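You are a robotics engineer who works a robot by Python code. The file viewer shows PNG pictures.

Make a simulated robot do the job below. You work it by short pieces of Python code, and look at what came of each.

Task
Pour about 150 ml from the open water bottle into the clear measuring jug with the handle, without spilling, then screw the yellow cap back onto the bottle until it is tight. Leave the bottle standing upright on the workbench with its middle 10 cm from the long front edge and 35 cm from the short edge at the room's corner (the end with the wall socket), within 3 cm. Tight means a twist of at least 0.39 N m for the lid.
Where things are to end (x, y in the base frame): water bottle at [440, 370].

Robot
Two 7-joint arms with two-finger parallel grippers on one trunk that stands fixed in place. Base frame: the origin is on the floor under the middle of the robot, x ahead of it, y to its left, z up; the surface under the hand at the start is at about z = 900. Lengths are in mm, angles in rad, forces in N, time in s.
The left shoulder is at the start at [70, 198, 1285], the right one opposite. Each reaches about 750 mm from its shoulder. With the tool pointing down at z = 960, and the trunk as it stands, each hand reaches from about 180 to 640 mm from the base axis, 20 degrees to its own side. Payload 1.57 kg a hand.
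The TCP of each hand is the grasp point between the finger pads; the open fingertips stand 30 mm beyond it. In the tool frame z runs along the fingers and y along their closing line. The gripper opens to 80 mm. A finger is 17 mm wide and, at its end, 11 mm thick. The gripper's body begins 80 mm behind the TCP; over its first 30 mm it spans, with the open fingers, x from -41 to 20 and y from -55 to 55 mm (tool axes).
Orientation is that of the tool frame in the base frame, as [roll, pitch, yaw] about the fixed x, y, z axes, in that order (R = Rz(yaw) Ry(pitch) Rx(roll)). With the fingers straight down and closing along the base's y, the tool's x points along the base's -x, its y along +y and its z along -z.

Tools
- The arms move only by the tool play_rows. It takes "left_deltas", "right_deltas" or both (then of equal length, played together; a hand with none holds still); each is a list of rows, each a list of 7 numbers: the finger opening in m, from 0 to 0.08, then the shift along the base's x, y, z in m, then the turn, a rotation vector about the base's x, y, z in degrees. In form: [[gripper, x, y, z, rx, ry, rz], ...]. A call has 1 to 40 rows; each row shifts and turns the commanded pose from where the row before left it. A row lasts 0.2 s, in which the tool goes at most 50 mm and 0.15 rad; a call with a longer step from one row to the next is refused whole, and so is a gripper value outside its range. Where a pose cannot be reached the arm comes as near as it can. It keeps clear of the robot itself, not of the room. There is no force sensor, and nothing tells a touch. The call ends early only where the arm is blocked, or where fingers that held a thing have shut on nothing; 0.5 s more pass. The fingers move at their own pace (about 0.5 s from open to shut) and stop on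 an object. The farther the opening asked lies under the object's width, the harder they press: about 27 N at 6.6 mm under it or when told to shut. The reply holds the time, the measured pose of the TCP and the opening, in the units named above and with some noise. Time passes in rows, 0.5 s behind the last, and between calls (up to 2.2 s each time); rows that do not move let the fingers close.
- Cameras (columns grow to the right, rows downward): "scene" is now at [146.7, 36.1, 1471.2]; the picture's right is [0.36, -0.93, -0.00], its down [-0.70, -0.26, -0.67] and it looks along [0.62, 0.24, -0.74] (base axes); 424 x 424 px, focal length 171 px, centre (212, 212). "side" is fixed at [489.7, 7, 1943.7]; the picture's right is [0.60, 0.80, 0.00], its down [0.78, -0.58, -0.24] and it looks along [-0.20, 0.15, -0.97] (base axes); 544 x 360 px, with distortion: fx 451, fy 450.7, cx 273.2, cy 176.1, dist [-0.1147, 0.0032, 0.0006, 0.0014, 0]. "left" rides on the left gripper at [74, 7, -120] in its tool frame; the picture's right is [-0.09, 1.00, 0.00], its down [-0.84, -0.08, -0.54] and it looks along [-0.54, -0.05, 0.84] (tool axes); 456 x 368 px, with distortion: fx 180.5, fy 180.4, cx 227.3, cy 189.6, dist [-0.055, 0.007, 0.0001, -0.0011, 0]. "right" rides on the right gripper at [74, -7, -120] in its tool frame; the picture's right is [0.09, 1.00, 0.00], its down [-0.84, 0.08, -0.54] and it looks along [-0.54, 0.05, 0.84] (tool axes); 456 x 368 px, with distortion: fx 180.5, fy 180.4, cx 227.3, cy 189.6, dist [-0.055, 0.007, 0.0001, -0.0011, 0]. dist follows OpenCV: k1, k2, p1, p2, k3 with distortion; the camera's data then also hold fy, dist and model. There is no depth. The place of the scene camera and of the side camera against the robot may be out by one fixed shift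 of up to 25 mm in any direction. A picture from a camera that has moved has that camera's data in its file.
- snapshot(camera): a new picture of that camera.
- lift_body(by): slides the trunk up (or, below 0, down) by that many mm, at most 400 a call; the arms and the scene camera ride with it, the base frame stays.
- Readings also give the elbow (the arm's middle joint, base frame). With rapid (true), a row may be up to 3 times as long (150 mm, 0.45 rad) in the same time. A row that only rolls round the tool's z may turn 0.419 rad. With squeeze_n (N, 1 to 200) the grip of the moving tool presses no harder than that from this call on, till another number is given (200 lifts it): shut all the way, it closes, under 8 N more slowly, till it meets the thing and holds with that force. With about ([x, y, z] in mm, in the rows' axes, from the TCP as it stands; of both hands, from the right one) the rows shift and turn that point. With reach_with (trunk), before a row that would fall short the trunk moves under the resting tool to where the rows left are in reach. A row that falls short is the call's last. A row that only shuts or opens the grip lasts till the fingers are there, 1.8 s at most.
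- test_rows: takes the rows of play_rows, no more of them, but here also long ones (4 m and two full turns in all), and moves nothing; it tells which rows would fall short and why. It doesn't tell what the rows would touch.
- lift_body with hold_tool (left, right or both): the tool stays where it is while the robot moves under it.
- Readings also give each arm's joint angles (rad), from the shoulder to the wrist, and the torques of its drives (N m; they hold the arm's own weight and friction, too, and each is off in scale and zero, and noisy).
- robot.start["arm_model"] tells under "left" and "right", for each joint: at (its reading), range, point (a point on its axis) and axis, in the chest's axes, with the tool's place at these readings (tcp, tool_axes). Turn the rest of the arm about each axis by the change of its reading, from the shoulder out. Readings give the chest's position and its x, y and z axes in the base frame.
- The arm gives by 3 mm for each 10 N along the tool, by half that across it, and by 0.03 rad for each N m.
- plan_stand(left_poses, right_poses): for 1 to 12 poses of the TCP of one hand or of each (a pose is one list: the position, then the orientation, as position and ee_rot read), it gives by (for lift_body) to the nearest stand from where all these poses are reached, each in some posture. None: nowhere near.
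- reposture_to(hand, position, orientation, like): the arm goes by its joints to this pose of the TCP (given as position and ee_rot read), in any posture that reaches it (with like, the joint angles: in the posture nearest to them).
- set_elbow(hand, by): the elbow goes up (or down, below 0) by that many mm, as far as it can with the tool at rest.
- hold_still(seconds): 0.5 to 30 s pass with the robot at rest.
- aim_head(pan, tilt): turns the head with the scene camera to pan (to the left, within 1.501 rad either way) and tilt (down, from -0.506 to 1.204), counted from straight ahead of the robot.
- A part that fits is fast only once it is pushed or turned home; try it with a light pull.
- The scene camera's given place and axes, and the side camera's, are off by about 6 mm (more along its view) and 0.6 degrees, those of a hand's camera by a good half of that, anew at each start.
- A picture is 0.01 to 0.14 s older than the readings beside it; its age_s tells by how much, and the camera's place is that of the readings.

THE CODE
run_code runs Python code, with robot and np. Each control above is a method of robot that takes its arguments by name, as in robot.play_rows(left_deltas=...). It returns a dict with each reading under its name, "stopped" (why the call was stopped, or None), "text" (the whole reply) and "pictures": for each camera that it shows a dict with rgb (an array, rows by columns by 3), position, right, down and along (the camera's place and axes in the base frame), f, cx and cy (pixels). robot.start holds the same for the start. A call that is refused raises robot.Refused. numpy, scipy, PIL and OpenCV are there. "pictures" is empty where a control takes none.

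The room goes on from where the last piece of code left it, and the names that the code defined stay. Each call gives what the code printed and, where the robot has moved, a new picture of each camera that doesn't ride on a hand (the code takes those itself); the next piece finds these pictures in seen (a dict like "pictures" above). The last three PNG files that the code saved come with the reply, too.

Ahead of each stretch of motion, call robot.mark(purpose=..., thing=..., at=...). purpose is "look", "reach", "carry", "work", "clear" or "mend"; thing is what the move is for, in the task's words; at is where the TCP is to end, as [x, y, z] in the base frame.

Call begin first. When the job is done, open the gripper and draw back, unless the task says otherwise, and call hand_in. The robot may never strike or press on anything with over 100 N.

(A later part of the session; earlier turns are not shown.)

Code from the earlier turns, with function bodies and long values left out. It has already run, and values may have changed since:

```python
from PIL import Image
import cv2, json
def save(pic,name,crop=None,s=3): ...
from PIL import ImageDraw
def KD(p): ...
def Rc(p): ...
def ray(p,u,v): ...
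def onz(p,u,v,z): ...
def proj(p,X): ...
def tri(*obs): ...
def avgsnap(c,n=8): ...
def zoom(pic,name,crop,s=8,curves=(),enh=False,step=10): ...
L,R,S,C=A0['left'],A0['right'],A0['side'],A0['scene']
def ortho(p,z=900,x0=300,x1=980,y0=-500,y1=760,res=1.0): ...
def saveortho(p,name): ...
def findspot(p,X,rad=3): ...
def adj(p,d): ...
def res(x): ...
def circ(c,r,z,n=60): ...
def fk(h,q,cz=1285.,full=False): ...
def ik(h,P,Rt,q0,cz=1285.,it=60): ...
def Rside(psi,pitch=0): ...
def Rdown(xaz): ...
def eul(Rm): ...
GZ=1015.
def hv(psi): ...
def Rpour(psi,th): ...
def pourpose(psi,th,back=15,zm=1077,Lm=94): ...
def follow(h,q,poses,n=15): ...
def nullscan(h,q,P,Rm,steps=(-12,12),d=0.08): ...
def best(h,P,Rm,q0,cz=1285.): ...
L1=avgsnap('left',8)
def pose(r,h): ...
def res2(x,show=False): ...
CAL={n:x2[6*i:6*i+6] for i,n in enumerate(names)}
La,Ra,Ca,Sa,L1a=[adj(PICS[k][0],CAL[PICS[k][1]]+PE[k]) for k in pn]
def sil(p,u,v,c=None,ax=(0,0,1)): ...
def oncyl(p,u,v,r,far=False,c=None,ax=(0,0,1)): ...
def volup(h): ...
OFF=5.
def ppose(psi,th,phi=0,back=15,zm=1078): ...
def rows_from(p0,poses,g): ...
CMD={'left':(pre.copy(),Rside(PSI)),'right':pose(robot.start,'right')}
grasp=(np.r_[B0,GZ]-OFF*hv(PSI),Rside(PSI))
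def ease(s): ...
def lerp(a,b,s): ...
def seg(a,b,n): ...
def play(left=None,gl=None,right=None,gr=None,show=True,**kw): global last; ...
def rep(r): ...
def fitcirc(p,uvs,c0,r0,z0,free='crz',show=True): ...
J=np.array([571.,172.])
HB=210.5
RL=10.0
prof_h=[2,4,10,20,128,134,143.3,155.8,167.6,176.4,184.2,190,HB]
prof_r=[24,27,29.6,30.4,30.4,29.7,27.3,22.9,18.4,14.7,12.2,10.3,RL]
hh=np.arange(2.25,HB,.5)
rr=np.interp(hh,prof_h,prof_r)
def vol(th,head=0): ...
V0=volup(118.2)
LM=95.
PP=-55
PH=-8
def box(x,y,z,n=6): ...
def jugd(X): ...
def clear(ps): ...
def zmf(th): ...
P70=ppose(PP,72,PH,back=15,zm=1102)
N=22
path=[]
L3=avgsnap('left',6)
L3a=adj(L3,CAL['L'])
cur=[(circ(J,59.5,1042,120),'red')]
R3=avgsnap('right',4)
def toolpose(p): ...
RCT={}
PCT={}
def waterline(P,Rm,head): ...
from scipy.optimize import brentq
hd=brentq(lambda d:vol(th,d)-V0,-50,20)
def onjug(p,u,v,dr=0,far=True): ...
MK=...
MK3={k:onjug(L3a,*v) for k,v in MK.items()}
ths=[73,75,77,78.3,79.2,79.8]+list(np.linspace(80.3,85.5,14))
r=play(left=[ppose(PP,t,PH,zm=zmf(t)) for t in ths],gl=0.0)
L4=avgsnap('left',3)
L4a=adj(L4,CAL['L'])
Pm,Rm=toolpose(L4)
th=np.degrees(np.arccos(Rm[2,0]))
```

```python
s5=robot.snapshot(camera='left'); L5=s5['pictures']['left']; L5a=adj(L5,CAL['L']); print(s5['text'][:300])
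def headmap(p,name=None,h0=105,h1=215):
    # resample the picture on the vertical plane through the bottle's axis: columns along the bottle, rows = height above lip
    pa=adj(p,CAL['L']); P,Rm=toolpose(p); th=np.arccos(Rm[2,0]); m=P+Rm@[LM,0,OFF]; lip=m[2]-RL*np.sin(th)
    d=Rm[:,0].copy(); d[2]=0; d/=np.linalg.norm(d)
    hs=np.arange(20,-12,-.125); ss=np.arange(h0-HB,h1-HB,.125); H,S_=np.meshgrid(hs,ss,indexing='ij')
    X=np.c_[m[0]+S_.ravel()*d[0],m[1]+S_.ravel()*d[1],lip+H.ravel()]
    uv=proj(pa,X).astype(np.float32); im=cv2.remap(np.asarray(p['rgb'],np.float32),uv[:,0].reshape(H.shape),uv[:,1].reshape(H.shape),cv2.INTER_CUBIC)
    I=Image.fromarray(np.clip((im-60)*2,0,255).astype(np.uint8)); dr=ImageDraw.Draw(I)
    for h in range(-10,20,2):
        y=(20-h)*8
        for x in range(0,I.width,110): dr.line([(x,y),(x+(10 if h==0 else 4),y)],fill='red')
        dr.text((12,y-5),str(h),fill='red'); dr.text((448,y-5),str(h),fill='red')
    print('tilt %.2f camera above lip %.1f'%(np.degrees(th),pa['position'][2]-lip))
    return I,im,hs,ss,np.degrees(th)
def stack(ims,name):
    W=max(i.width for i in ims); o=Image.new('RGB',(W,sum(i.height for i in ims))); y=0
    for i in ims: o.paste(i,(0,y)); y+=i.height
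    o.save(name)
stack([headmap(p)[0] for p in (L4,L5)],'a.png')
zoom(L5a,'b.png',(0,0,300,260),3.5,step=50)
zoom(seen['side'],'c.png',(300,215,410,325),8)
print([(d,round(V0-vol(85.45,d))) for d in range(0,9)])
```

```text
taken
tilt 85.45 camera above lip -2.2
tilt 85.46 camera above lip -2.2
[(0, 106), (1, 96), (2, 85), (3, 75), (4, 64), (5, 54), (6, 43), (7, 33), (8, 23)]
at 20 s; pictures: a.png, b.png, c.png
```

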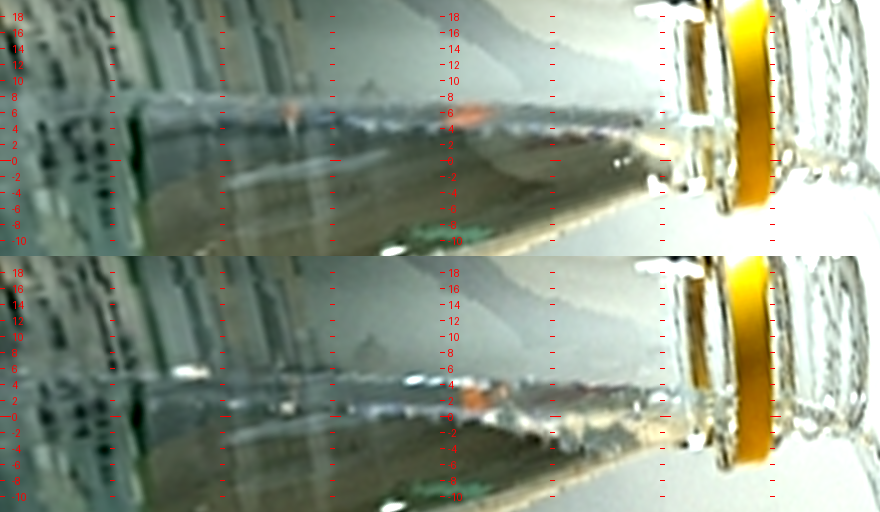

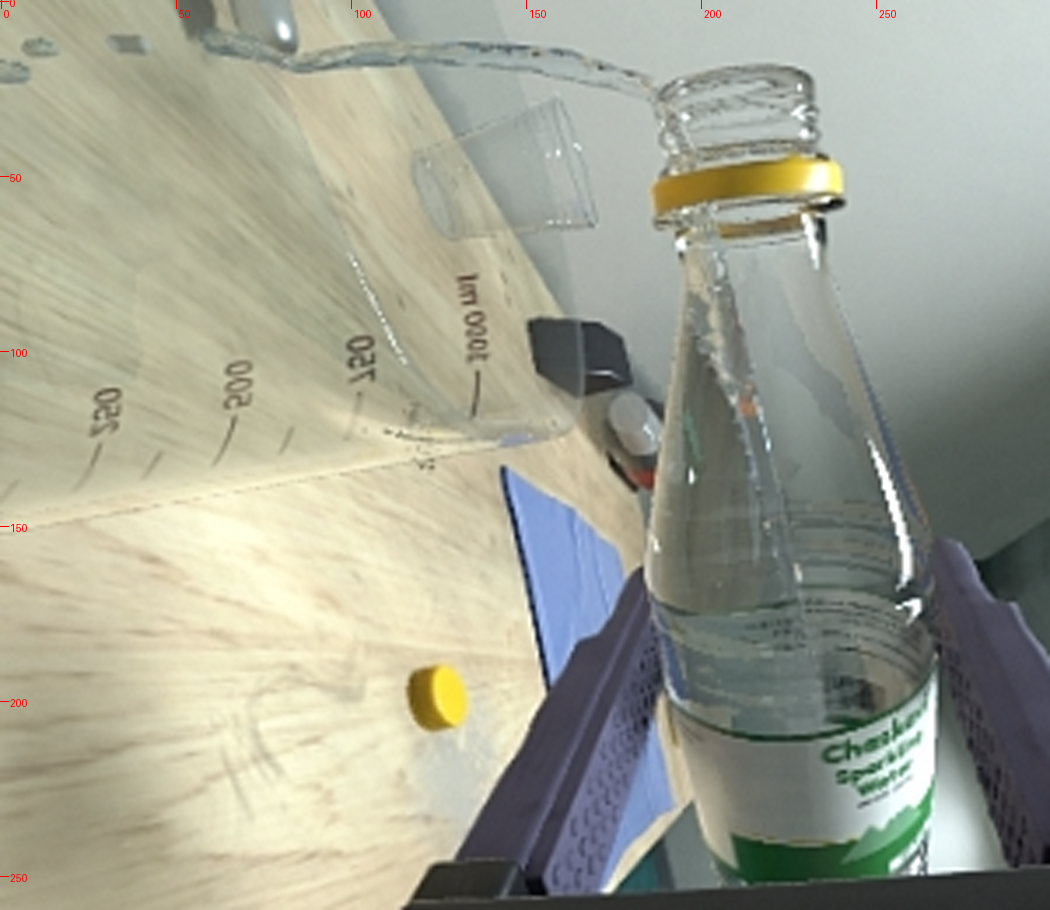

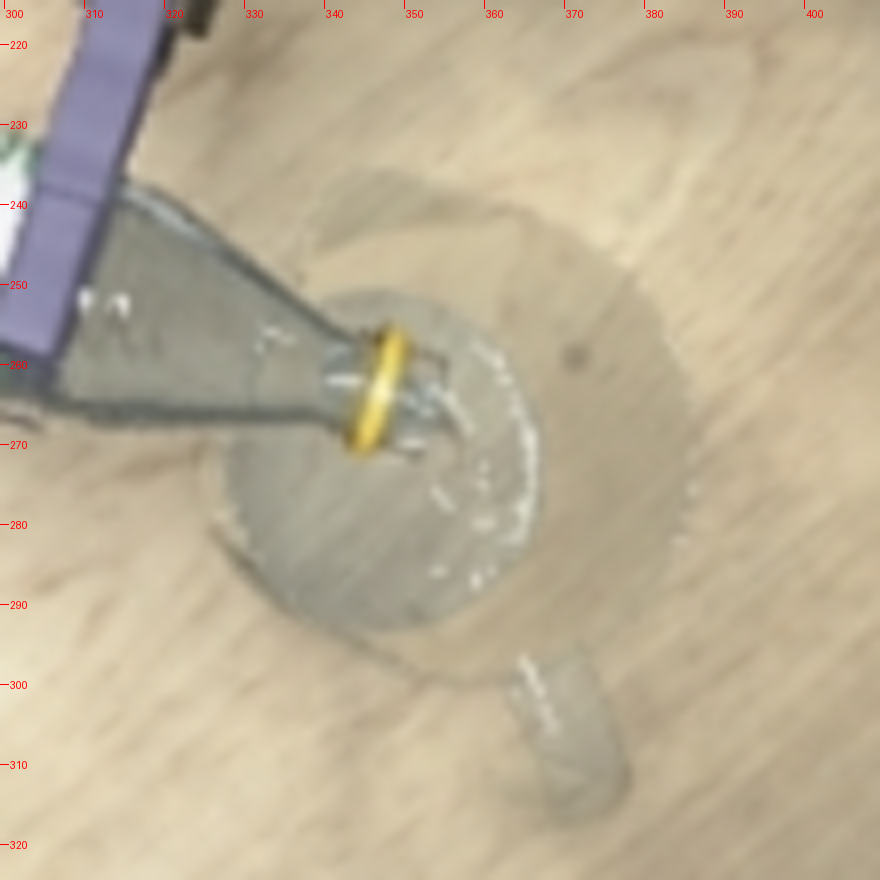

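```python
L6=robot.snapshot(camera='left')['pictures']['left']
ths=list(np.linspace(85.5,88.9,9)[1:])
r=play(left=[ppose(PP,t,PH,zm=zmf(t)) for t in ths],gl=0.0)
L7=robot.snapshot(camera='left')['pictures']['left']
stack([headmap(p)[0] for p in (L6,L7)],'a.png')
def simp(tt,thh,k=0.53,T=40):
    V=V0;out=[]
    for t in np.arange(12.5,T,.1):
        th=np.interp(t,tt,thh); h=brentq(lambda d:vol(th,d)-V,-80,30); V-=k*max(h,0)**2*.1; out.append((t,th,h,V0-V))
    return np.array(out)
t7=r['t']
o=simp([12.8,14.2,16.85,t7-1.85,t7-.25],[72,80.3,85.5,85.5,88.9],T=t7+7); print(o[::5])
```

```text
t 24.2
left [ 478.   112.1 1081.6] dP [-0.08 -0.88  1.12] dR [0.19 0.01 0.01] w 61.8 
   q [-0.019, 0.927, -0.253, 1.909, 2.721, -0.562, 2.88] tau [7.14, 5.21, 5.56, 4.85, 1.01, -0.33, 0.15]
right [ 384.5  -66.9 1341.7] dP [ 0.2 -0.4 -1.6] dR [-0.11 -0.    0.  ] w 80.0 
   q [2.239, 0.529, -1.407, 1.691, 2.25, -1.95, 1.346] tau [8.73, 0.48, 6.41, -2.08, -0.7, 0.0, -0.13]
tilt 85.46 camera above lip -2.2
tilt 88.76 camera above lip -0.3
[[ 12.5   72.   -16.12   0.  ]
 [ 13.    73.19 -13.94   0.  ]
 [ 13.5   76.15  -8.32   0.  ]
 [ 14.    79.11  -2.46   0.  ]
 [ 14.5   80.89   1.08   0.09]
 [ 15.    81.87   2.94   1.46]
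 [ 15.5   82.85   4.55   5.62]
 [ 16.    83.83   5.84  13.23]
 [ 16.5   84.81   6.81  24.25]
 [ 17.    85.5    6.92  37.57]
 [ 17.5   85.5    5.85  47.93]
 [ 18.    85.5    5.07  55.57]
 [ 18.5   85.5    4.48  61.45]
 [ 19.    85.5    4.01  66.11]
 [ 19.5   85.5    3.64  69.9 ]
 [ 20.    85.5    3.32  73.05]
 [ 20.5   85.5    3.06  75.7 ]
 [ 21.    85.5    2.84  77.97]
 [ 21.5   85.5    2.64  79.93]
 [ 22.    85.5    2.48  81.64]
 [ 22.5   85.82   2.99  83.39]
 [ 23.    86.88   4.83  87.97]
 [ 23.5   87.94   6.29  96.73]
 [ 24.    88.9    7.13 109.39]
 [ 24.5   88.9    6.02 120.38]
 [ 25.    88.9    5.21 128.46]
 [ 25.5   88.9    4.59 134.64]
 [ 26.    88.9    4.11 139.52]
 [ 26.5   88.9    3.71 143.48]
 [ 27.    88.9    3.39 146.75]
 [ 27.5   88.9    3.11 149.49]
 [ 28.    88.9    2.88 151.83]
 [ 28.5   88.9    2.68 153.84]
 [ 29.    88.9    2.5  155.6 ]
 [ 29.5   88.9    2.35 157.14]
 [ 30.    88.9    2.21 158.5 ]
 [ 30.5   88.9    2.09 159.71]
 [ 31.    88.9    1.98 160.8 ]]
at 24 s; pictures: scene, side, a.png
```

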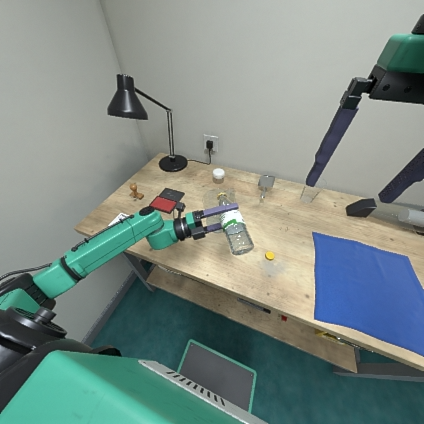

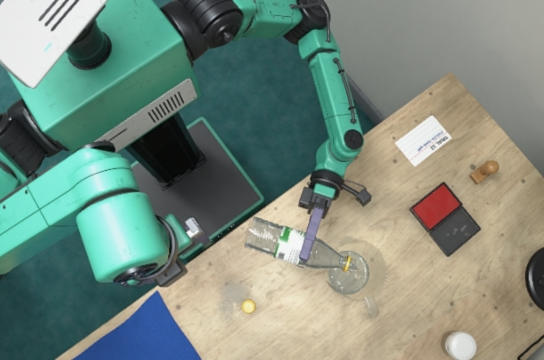

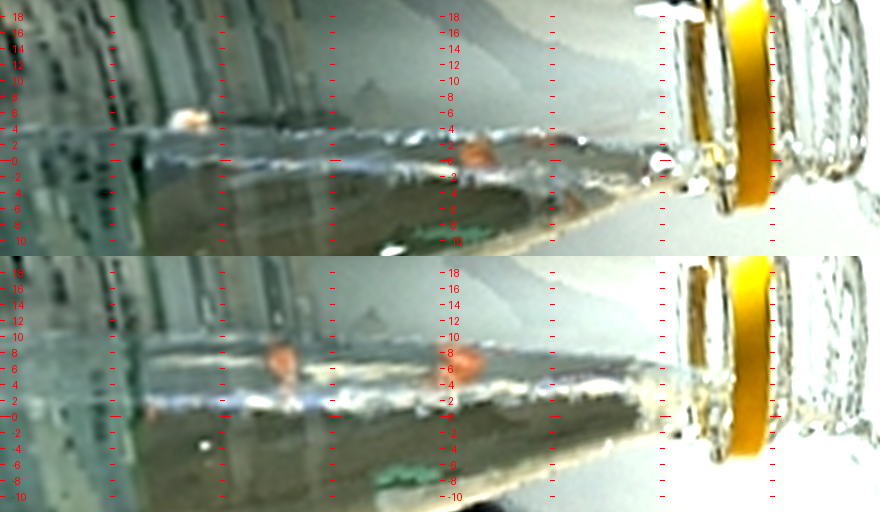

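```python
L8=robot.snapshot(camera='left')['pictures']['left']
ths=[88.9]*4+[88.2,86.8,84.8,82.3,79.5,76.8,74.5,72.8,72]
r=play(left=[ppose(PP,t,PH,zm=zmf(t)) for t in ths],gl=0.0)
stack([headmap(p)[0] for p in (L8,)],'a.png')
```

```text
t 29.9
left [ 481.3  116.6 1072.7] dP [-0.74  0.85  0.72] dR [-0.05  0.05 -0.11] w 61.8 
   q [-0.002, 0.857, -0.229, 1.847, 2.602, -0.66, 2.669] tau [7.61, 5.37, 5.06, 4.7, 1.0, -0.08, 0.2]
right [ 384.6  -67.  1341.7] dP [ 0.3 -0.5 -1.6] dR [-0.11 -0.    0.  ] w 80.0 
   q [2.239, 0.529, -1.407, 1.691, 2.25, -1.95, 1.346] tau [8.55, 0.41, 6.46, -2.08, -0.66, -0.03, -0.03]
tilt 88.75 camera above lip -0.2
at 30 s; pictures: scene, side, a.png
```

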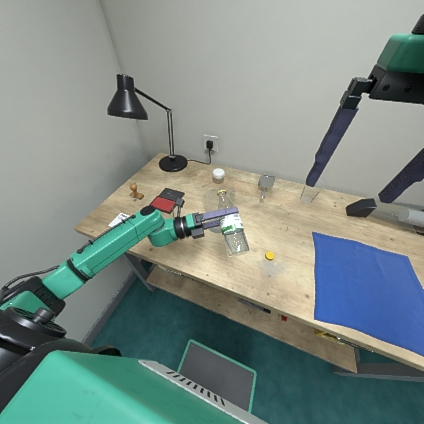

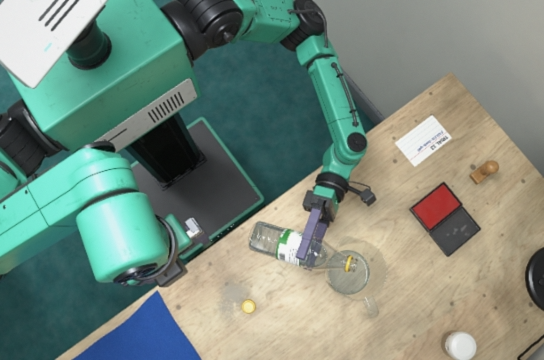

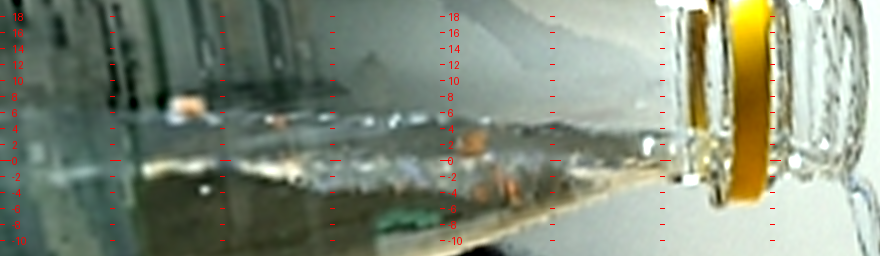

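```python
L9=avgsnap('left',6); L9a=adj(L9,CAL['L'])
Pm,Rm=toolpose(L9); th=np.degrees(np.arccos(Rm[2,0])); 
cur=[(waterline(Pm,Rm,brentq(lambda d:vol(th,d)-(V0-p),-60,20)),c) for p,c in ((130,'blue'),(150,'red'),(170,'green'))]
zoom(L9a,'a.png',(170,120,280,220),9,cur)
zoom(L9,'b.png',(0,115,110,225),10,enh=True)
S9=avgsnap('side',4); zoom(S9,'c.png',(220,190,440,350),5)
```

```text
at 30 s; pictures: a.png, b.png, c.png
```

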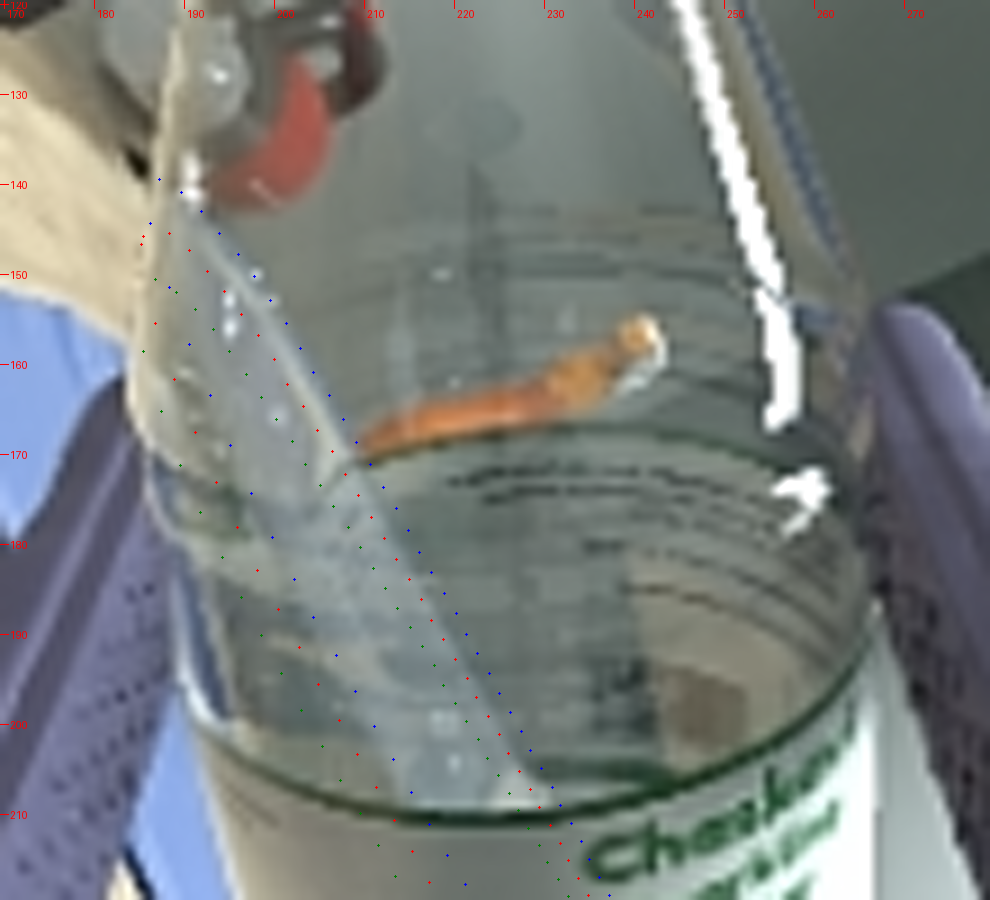

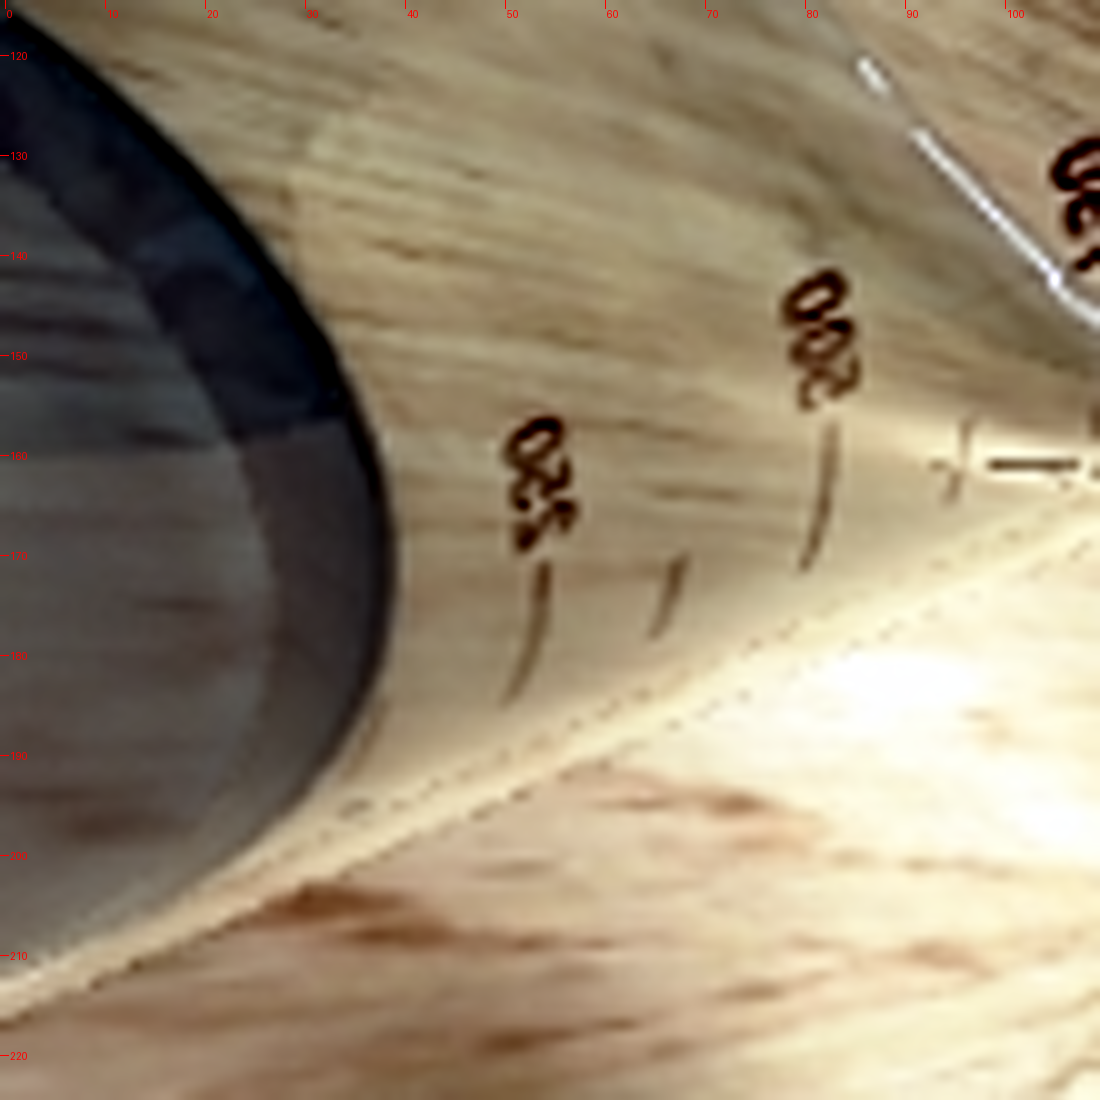

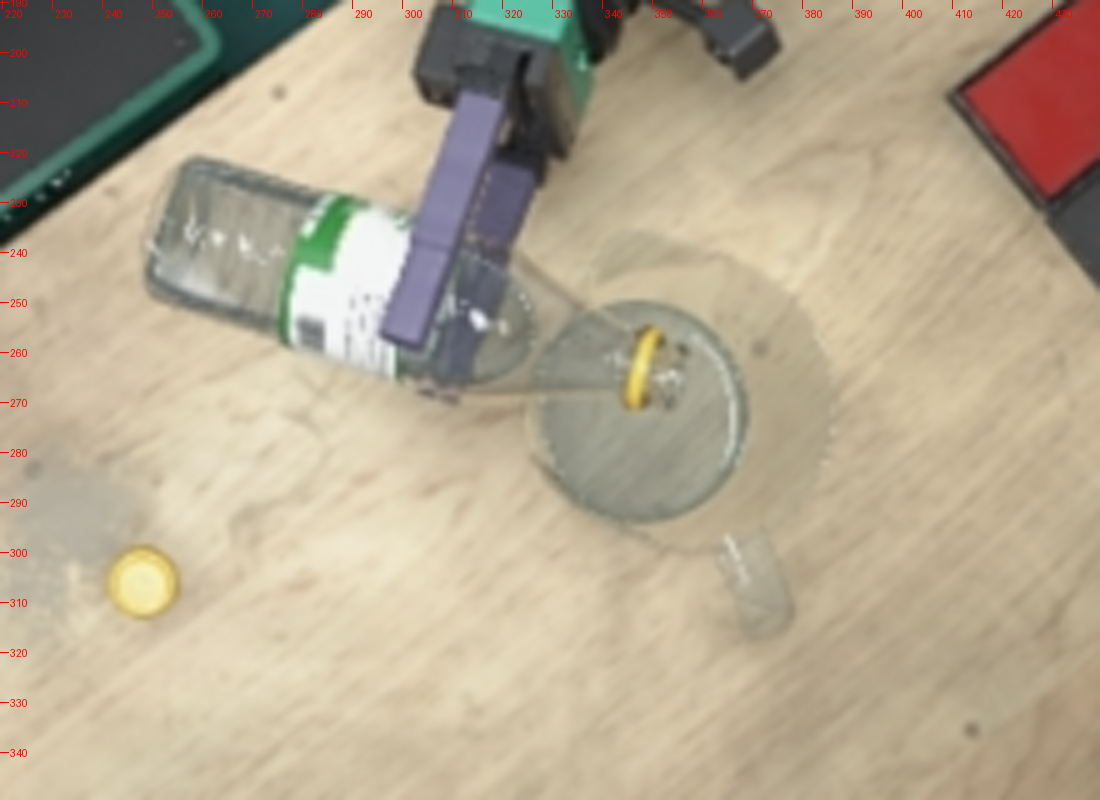

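```python
from scipy.ndimage import map_coordinates
def edgepts(p,X,rad=2.5,sign=0):
    # refine a projected closed curve to the strongest nearby edge
    uv=proj(p,X); g=np.asarray(p['rgb'],float).mean(2); H,W=g.shape; out=[]
    t=np.roll(uv,-1,0)-np.roll(uv,1,0); n=np.c_[t[:,1],-t[:,0]]; n/=np.linalg.norm(n,axis=1)[:,None]
    n*=np.sign(((uv-uv.mean(0))*n).sum(1))[:,None]
    s=np.arange(-rad,rad+.01,.1)
    for a,b in zip(uv,n):
        if not(3<a[0]<W-4 and 3<a[1]<H-4): continue
        q=a+s[:,None]*b; v=map_coordinates(g,[q[:,1],q[:,0]],order=3); d=np.gradient(v)*10
        d=np.abs(d) if sign==0 else d*sign; i=d.argmax()
        if 0<i<len(s)-1: out.append((*q[i],d[i]))
    return np.array(out)
S9a=adj(S9,CAL['S'])
eS=edgepts(S9a,circ(J,48,927,48),2.5,1); eS=eS[eS[:,2]>12]
print('side',fitcirc(S9a,eS[:,:2],J,48,927,'cr'))
print('sil outer',[sil(L9a,*uv,c=np.r_[J,900]) for uv in [(1,216.3),(42.5,196),(64.5,185.7),(84,176.5),(108,165.3)]])
print('sil inner',[sil(L9a,*uv,c=np.r_[J,900]) for uv in [(1,212),(20,202.5),(42,193),(64,183.3),(80,175.5)]])
L5m=L5a
print('L4 outer',[sil(L4a,*uv,c=np.r_[J,900]) for uv in [(3,151.8),(38,145),(70,139.3),(100,134.4),(128,129.5)]])
eL=edgepts(L9a,circ(J,47.5,928,90),4,1); eL=eL[eL[:,2]>12]
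for r_ in (46,47,48,49): print(r_,fitcirc(L9a,eL[:,:2],J,r_,927,'z'))
print(fitcirc(L9a,eL[:,:2],J,48,927,'rz'))
zoom(L1,'a.png',(35,170,100,262),11,enh=True,step=5)
zoom(L9,'b.png',(180,135,240,215),13,enh=True,step=5)
C9=avgsnap('scene',6); zoom(C9,'c.png',(185,170,260,260),11)
```

```text
side (array([570.99, 172.12,  49.29, 927.  ]), array([0.1, 0.1, 0.1, 0.1, 0.4, 0.3, 0.2, 0.1, 0.1, 0.2, 0.2, 0.3, 0.7, 0.1, 0.2, 0.2, 0.1, 0.1, 0.2, 0.2, 0.2, 0. , 0.2, 0.7, 0.1, 0.2, 2. , 0.4, 2.4, 1.3,
       0. , 1. , 0.8, 0.7, 0.1, 1.3, 0.5, 0.1, 0.1, 0.1, 0.1, 0.1]))
sil outer [(np.float64(50.7), np.float64(5.8)), (np.float64(52.3), np.float64(48.8)), (np.float64(53.2), np.float64(69.4)), (np.float64(54.0), np.float64(86.6)), (np.float64(54.9), np.float64(106.5))]
sil inner [(np.float64(48.0), np.float64(7.7)), (np.float64(48.7), np.float64(27.9)), (np.float64(50.3), np.float64(49.5)), (np.float64(51.7), np.float64(69.8)), (np.float64(52.2), np.float64(84.0))]
L4 outer [(np.float64(52.7), np.float64(43.4)), (np.float64(54.0), np.float64(67.2)), (np.float64(55.4), np.float64(88.3)), (np.float64(56.8), np.float64(107.5)), (np.float64(57.8), np.float64(125.1))]
46 (array([571.  , 172.  ,  46.  , 927.95]), array([5.6, 5.1, 5.2, 3.9, 3.8, 3.5, 3.5, 2.9, 2.7, 2.3, 2.1, 1.9, 1.5, 1.4, 1.3, 1. , 0.6, 0.3, 0.6, 0. , 0.4, 0.3, 0.8, 1. , 0.9, 0.9, 0.9, 1.1, 1.1, 1.1,
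       1.3]))
47 (array([571.  , 172.  ,  47.  , 926.74]), array([3.8, 3.4, 3.6, 2.4, 2.4, 2.1, 2.3, 1.8, 1.7, 1.4, 1.4, 1.2, 0.9, 1. , 1. , 0.7, 0.4, 0.3, 0.5, 0.1, 0.3, 0.2, 0.6, 0.8, 0.6, 0.6, 0.6, 0.8, 0.7, 0.7,
       0.9]))
48 (array([571.  , 172.  ,  48.  , 925.52]), array([2.1, 1.8, 2.1, 1. , 1.1, 0.9, 1.1, 0.7, 0.7, 0.5, 0.6, 0.6, 0.4, 0.6, 0.7, 0.5, 0.3, 0.2, 0.5, 0.1, 0.2, 0.1, 0.4, 0.6, 0.4, 0.4, 0.4, 0.5, 0.4, 0.4,
       0.6]))
49 (array([571.  , 172.  ,  49.  , 924.26]), array([0.4, 0.2, 0.6, 0.4, 0.2, 0.3, 0.1, 0.3, 0.2, 0.2, 0.1, 0.1, 0.1, 0.2, 0.4, 0.3, 0.2, 0.2, 0.6, 0.2, 0.1, 0.2, 0.2, 0.4, 0.1, 0.1, 0.1, 0.2, 0.1, 0.1,
       0.3]))
(array([571.  , 172.  ,  49.06, 924.19]), array([0.3, 0.1, 0.5, 0.5, 0.3, 0.4, 0.1, 0.3, 0.2, 0.3, 0. , 0.1, 0.1, 0.2, 0.4, 0.3, 0.2, 0.2, 0.6, 0.2, 0.1, 0.2, 0.2, 0.3, 0.1, 0.1, 0.1, 0.2, 0.1, 0.1,
       0.3]))
at 30 s; pictures: a.png, b.png, c.png
```

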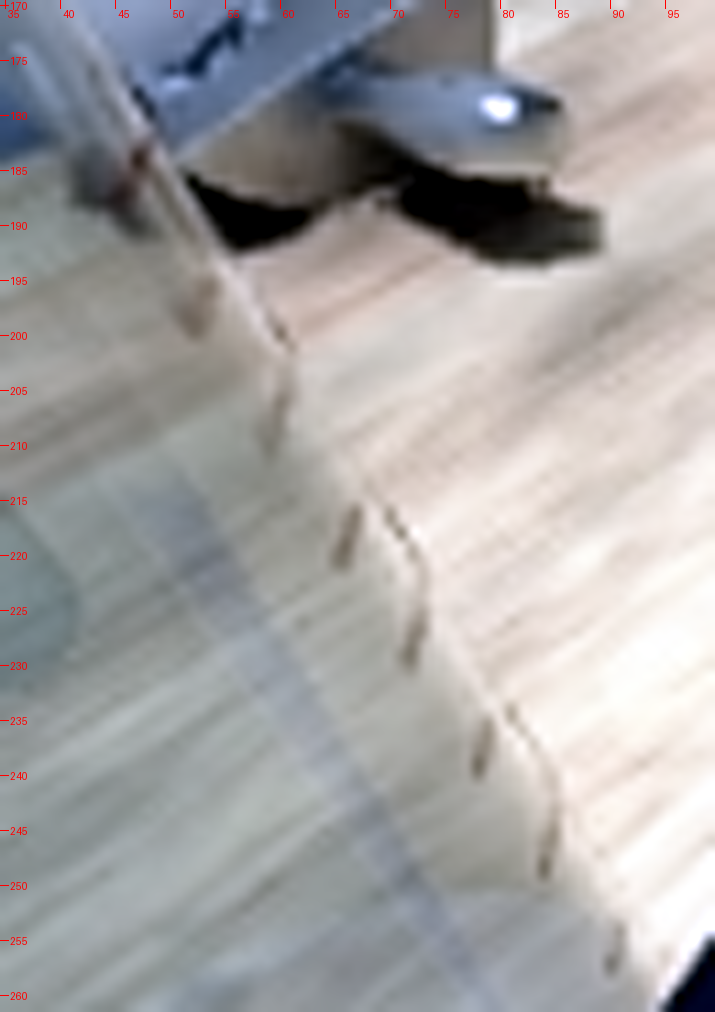

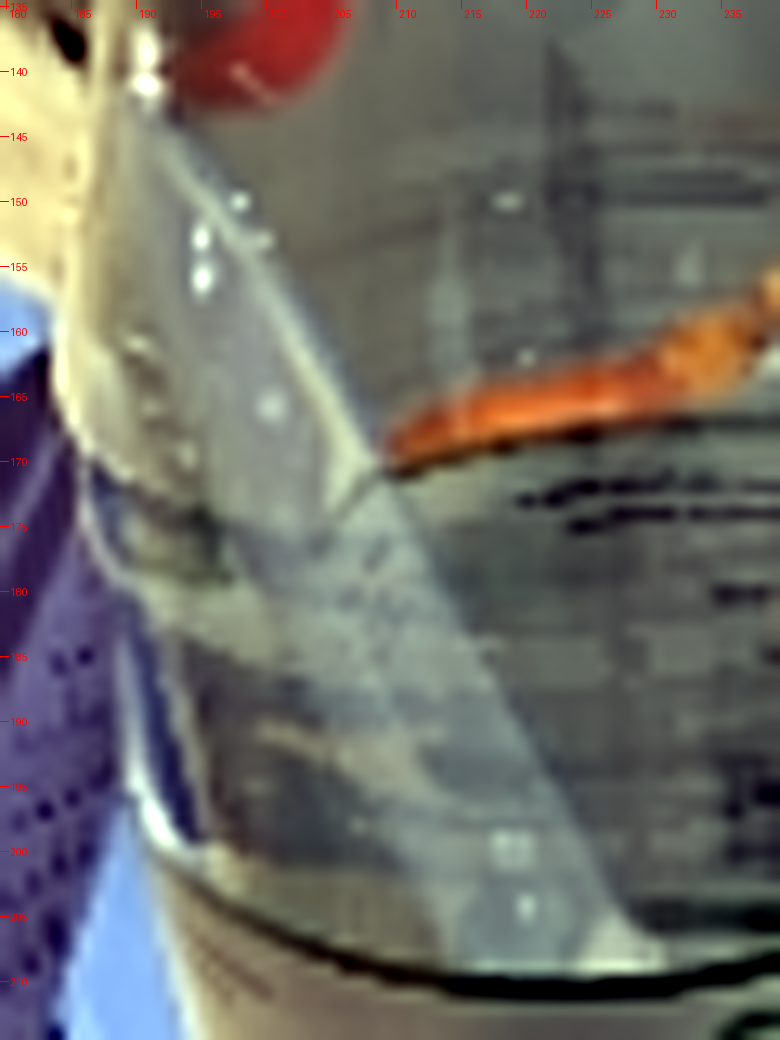

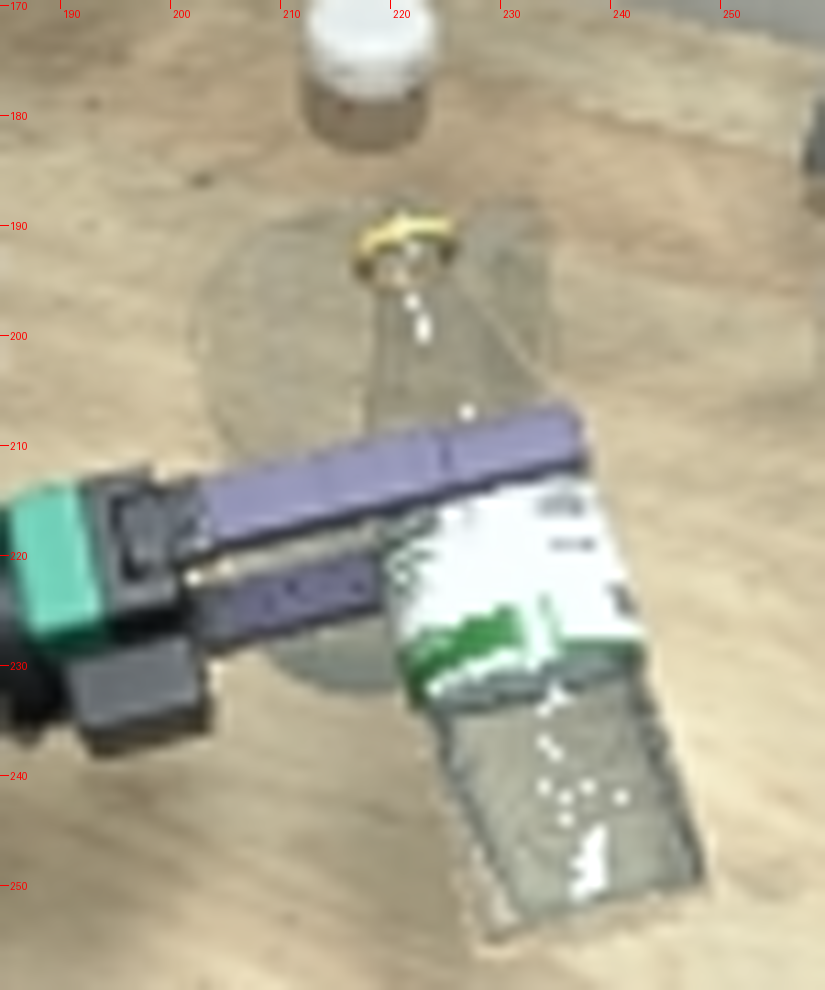

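```python
def onjug2(p,u,v,far=True,dr=0):
    z=950
    for k in range(20):
        X=oncyl(p,u,v,50.0+dr+(z-900)*0.062,far,np.r_[J,900]); z=X[2]
    return round(z,1),round(np.degrees(np.arctan2(X[1]-J[1],X[0]-J[0])),1)
print('L3',[(k,*map(float,onjug2(L3a,*v))) for k,v in MK.items()])
print('L9',[(k,*map(float,onjug2(L9a,*v))) for k,v in {125:(36.7,188),250:(53.3,177.5),375:(66.6,174.2),500:(82.2,164)}.items()])
print('L1',[(k,*map(float,onjug2(L1a,*v,False))) for k,v in {125:(90.6,255.7),250:(84.3,246.5),375:(78.4,237.3),500:(72,227.8),625:(66,218.5),750:(59.3,208.5),875:(52.8,197.5)}.items()])
def jvol(z,zf): 
    zz=np.linspace(zf,z,200); return np.trapezoid(np.pi*(49.1+(zz-924.2)*0.062)**2,zz)/1000
for zf in (902,903,904,905): print(zf,[round(brentq(lambda z:jvol(z,zf)-v,903,1100),1) for v in range(125,1001,125)],round(jvol(924.2,zf)))
# bottle: far waterline
def bvol(p,uvs):
    pa=adj(p,CAL['L']); P,Rm=toolpose(p); th=np.degrees(np.arccos(Rm[2,0])); out=[]
    for u,v in uvs:
        r_=30.4
        for k in range(30):
            X=oncyl(pa,u,v,r_,True,P+Rm@[0,0,OFF],Rm[:,0]); h=(X-P)@Rm[:,0]-LM+HB; r_=np.interp(h,prof_h,prof_r)
        lip=(P+Rm@[LM,0,OFF])[2]-RL*np.sin(np.radians(th)); out.append((round(h),round(X[2]-lip,1),round(vol(th,X[2]-lip))))
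    return out
print(bvol(L9,[(202.3,156),(208,169),(213,179),(220.5,192),(226.5,203.5)]))
print(bvol(L3,[(213,136.5),(221,152.5),(227,165),(234,179.5),(244.5,203)]))
```

```text
L3 [(125, 920.3, -120.9), (250, 937.0, -116.9), (375, 952.2, -121.7), (500, 967.3, -117.5), (625, 981.2, -121.8), (750, 995.0, -117.2), (875, 1008.3, -121.5), (1000, 1021.5, -118.5)]
L9 [(125, 921.4, -123.4), (250, 938.1, -119.5), (375, 953.1, -123.9), (500, 967.9, -119.8)]
L1 [(125, 917.8, -119.6), (250, 935.0, -120.1), (375, 950.1, -119.6), (500, 965.4, -120.0), (625, 978.8, -120.0), (750, 992.7, -120.6), (875, 1006.0, -119.6)]
902 [919.1, 935.5, 951.2, 966.4, 981.0, 995.1, 1008.8, 1022.1] 163
903 [920.0, 936.4, 952.1, 967.2, 981.8, 995.9, 1009.6, 1022.8] 156
904 [921.0, 937.3, 953.0, 968.1, 982.6, 996.7, 1010.3, 1023.6] 149
905 [922.0, 938.2, 953.9, 968.9, 983.4, 997.5, 1011.1, 1024.3] 142
[(127, np.float64(-32.1), 207), (113, np.float64(-33.6), 195), (101, np.float64(-34.3), 189), (84, np.float64(-34.4), 188), (68, np.float64(-34.9), 184)]
[(143, np.float64(-16.3), 328), (126, np.float64(-16.3), 329), (113, np.float64(-16.3), 329), (97, np.float64(-16.2), 329), (69, np.float64(-16.7), 326)]
at 30 s; pictures: none, as the robot has not moved
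```

```python
r=robot.hold_still(seconds=1.0)
L10=avgsnap('left',8); L10a=adj(L10,CAL['L'])
eL=edgepts(L10a,circ(J,49,924.5,90),3,1); eL=eL[eL[:,2]>12]
print(fitcirc(L10a,eL[:,:2],J,48,927,'rz')[0])
Pm,Rm=toolpose(L10); th=np.degrees(np.arccos(Rm[2,0])); 
cur=[(waterline(Pm,Rm,brentq(lambda d:vol(th,d)-(329-p),-60,20)),c) for p,c in ((130,'blue'),(150,'red'))]
zoom(L10a,'a.png',(180,135,240,215),13,cur,enh=True,step=5)
S10=avgsnap('side',8); zoom(adj(S10,CAL['S']),'b.png',(240,210,370,290),9,cur)
zoom(L10,'c.png',(15,155,65,205),18,step=5)
```

```text
[571.   172.    48.78 924.64]
at 31 s; pictures: scene, side, a.png, b.png, c.png
```

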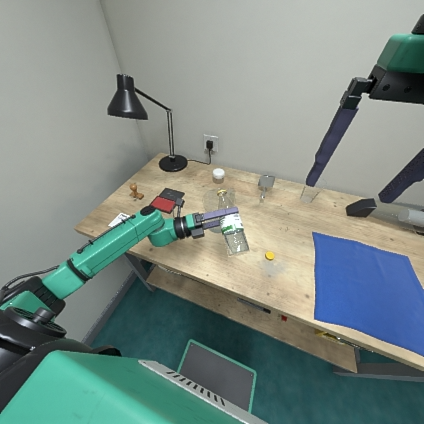

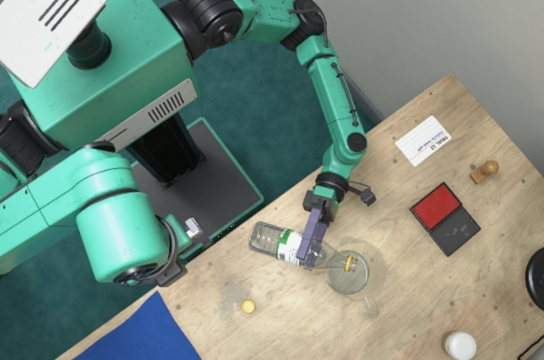

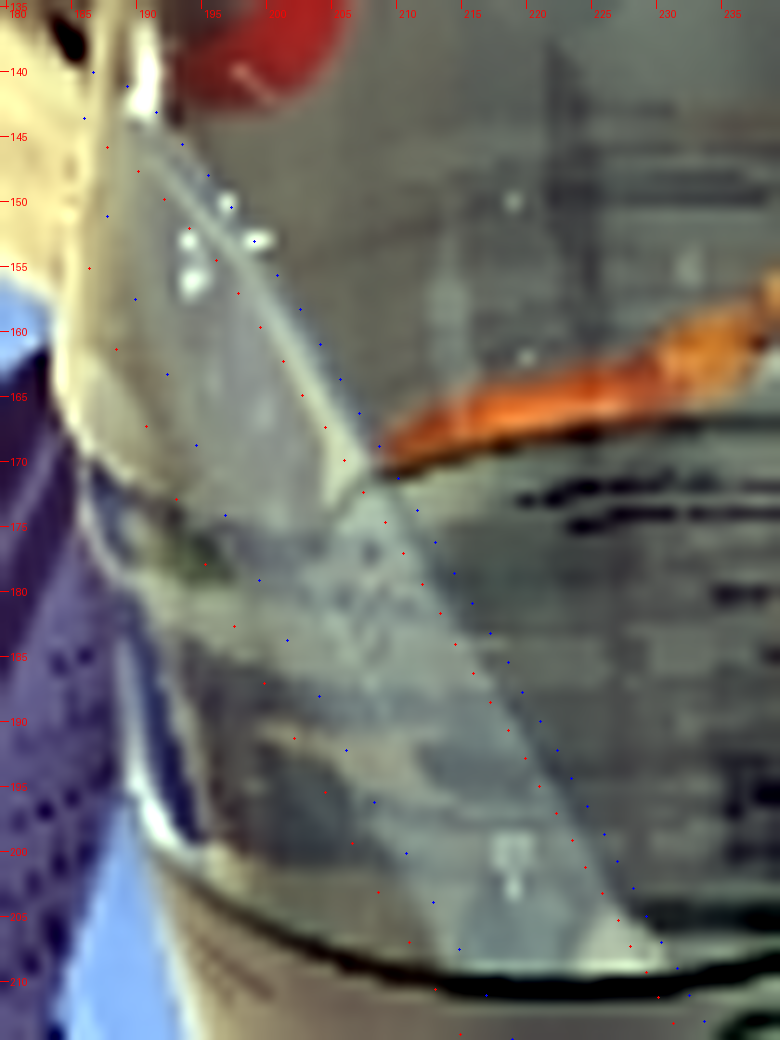

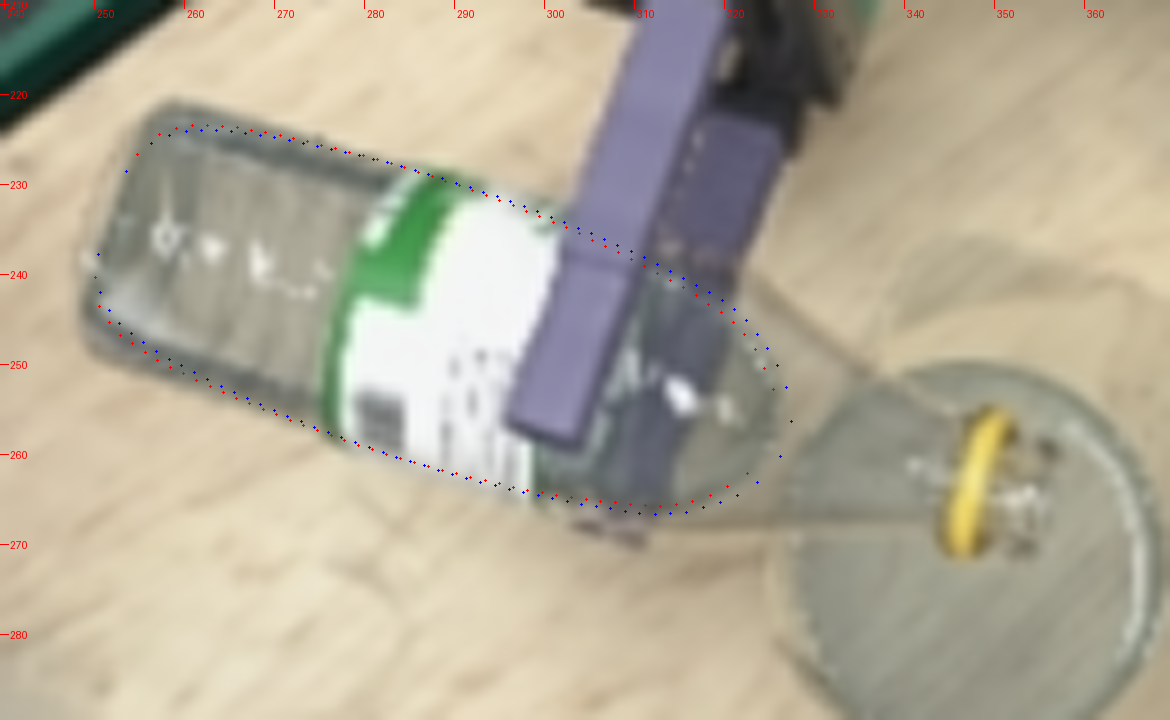

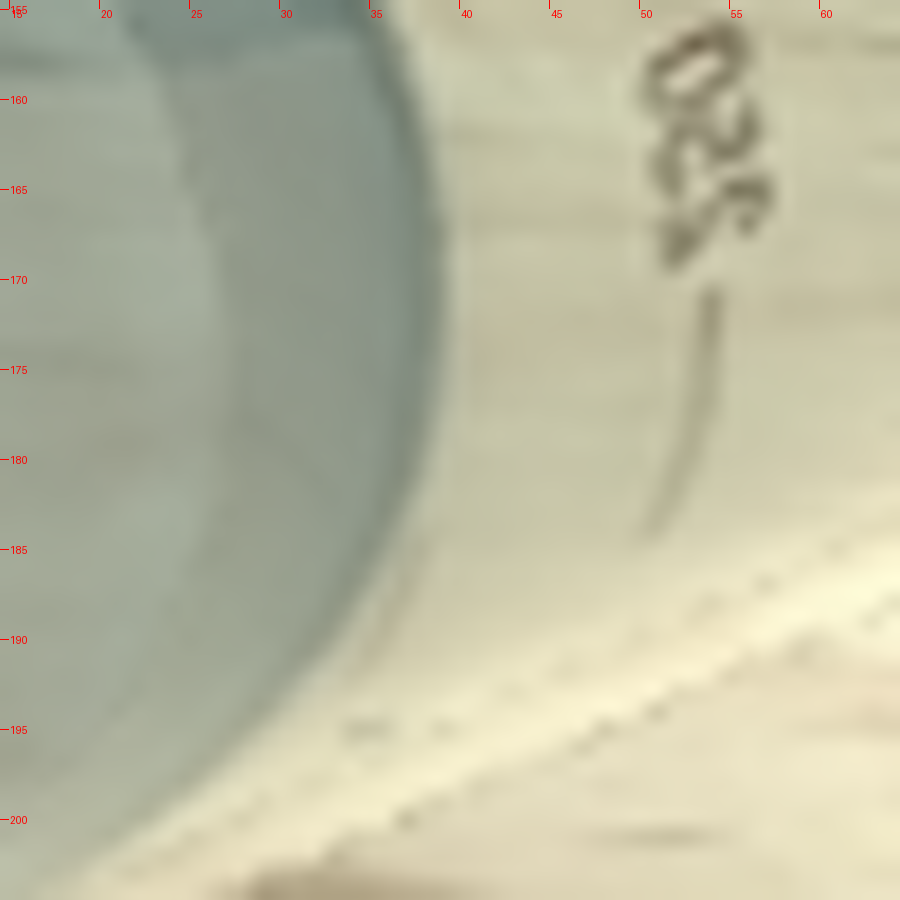

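```python
zoom(L6,'a.png',(100,0,280,200),4); zoom(L8,'b.png',(100,0,280,200),4)
def simrows(th0,ths,V,k=0.53):
    tt=np.arange(len(ths)+1)*.2; V1=V
    for t in np.arange(0,tt[-1],.02):
        th=np.interp(t,tt,[th0]+list(ths))-0.1; h=brentq(lambda d:vol(th,d)-V,-80,30); V-=k*max(h,0)**2*.02
    return V1-V
up=[72.7,74.2,76.2,78.4,80.5,82.4,84.1,85.5,86.7,87.7,88.5,89.0,89.3]
dn=[88.6,87.2,85.2,82.8,80.2,77.8,75.8,74.5,74]
for n in range(0,7): print(n,[round(simrows(72,up+[89.3]*n+dn,V),1) for V in (184,189,194)])
```

```text
0 [3.2, 4.2, 5.5]
1 [4.4, 5.8, 7.3]
2 [5.6, 7.2, 9.0]
3 [6.7, 8.5, 10.5]
4 [7.7, 9.7, 12.0]
5 [8.7, 10.9, 13.3]
6 [9.6, 12.0, 14.5]
at 31 s; pictures: a.png, b.png
```

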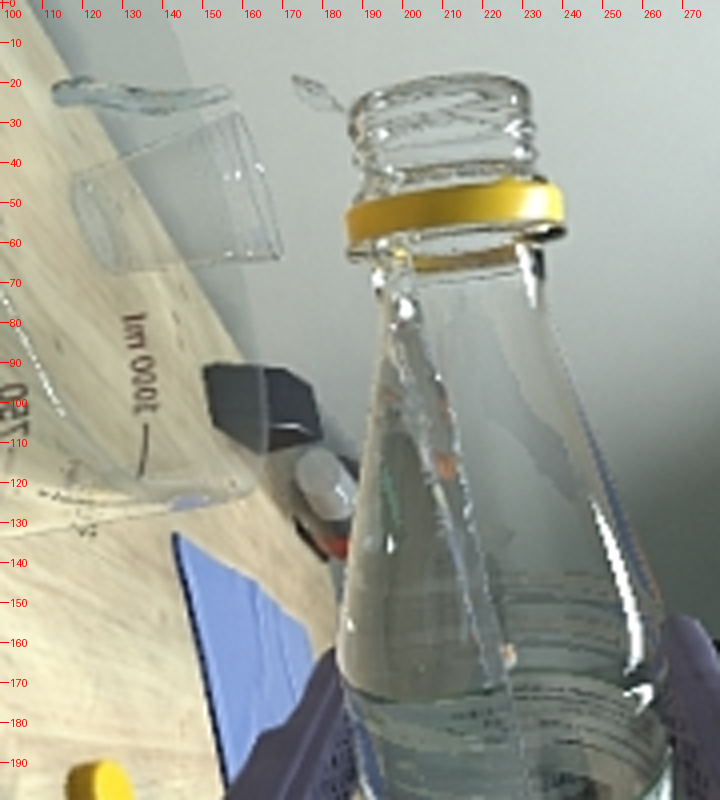

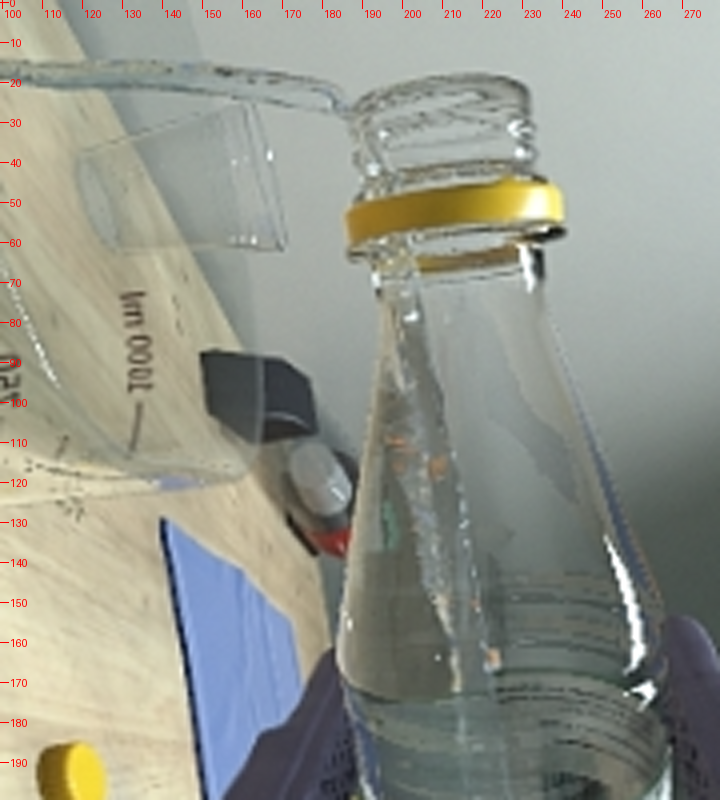

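```python
robot.mark(purpose='work',thing='pour water from the bottle into the measuring jug',at=[float(v) for v in CMD['left'][0]])
ths=up+[89.3]*5+[88.6,87.2,85.1,82.5,79.6,76.8,74.5,72.8,72]
r=play(left=[ppose(PP,t,PH,zm=zmf(t)) for t in ths],gl=0.0)
```

```text
t 36.5
left [ 482.   115.1 1072. ] dP [-0.04 -0.65  0.02] dR [-0.2   0.36 -0.09] w 61.3 
   q [-0.005, 0.855, -0.229, 1.855, 2.595, -0.651, 2.677] tau [7.37, 4.66, 5.29, 4.64, 0.97, -0.27, 0.13]
right [ 384.6  -67.  1341.7] dP [ 0.3 -0.5 -1.6] dR [-0.11 -0.    0.  ] w 80.0 
   q [2.239, 0.529, -1.407, 1.691, 2.25, -1.95, 1.346] tau [8.51, 0.31, 6.69, -2.03, -0.68, -0.05, -0.11]
at 37 s; pictures: scene, side
```

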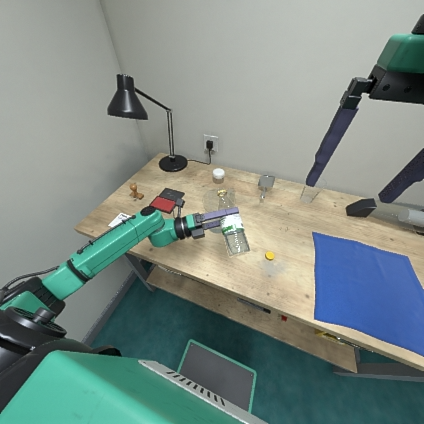

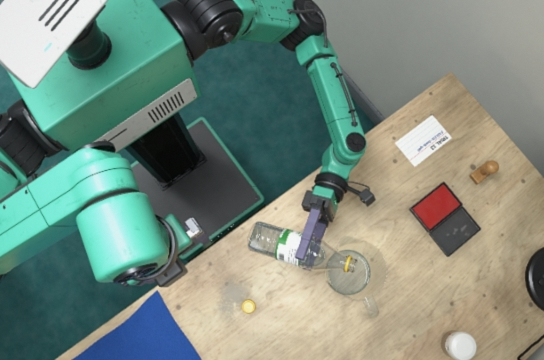

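```python
L11=avgsnap('left',8); L11a=adj(L11,CAL['L'])
eL=edgepts(L11a,circ(J,49,926,90),3,1); eL=eL[eL[:,2]>12]
print(fitcirc(L11a,eL[:,:2],J,48,927,'rz')[0])
Pm,Rm=toolpose(L11); th=np.degrees(np.arccos(Rm[2,0])); 
cur=[(waterline(Pm,Rm,brentq(lambda d:vol(th,d)-(329-p),-60,20)),c) for p,c in ((130,'blue'),(150,'red'),(170,'green'))]
zoom(L11a,'a.png',(180,135,240,215),11,cur,enh=True,step=5)
zoom(L11,'b.png',(15,155,65,205),16,step=5)
zoom(L11,'c.png',(0,0,456,368),2,step=50)
```

```text
[571.   172.    49.28 927.76]
at 37 s; pictures: a.png, b.png, c.png
```

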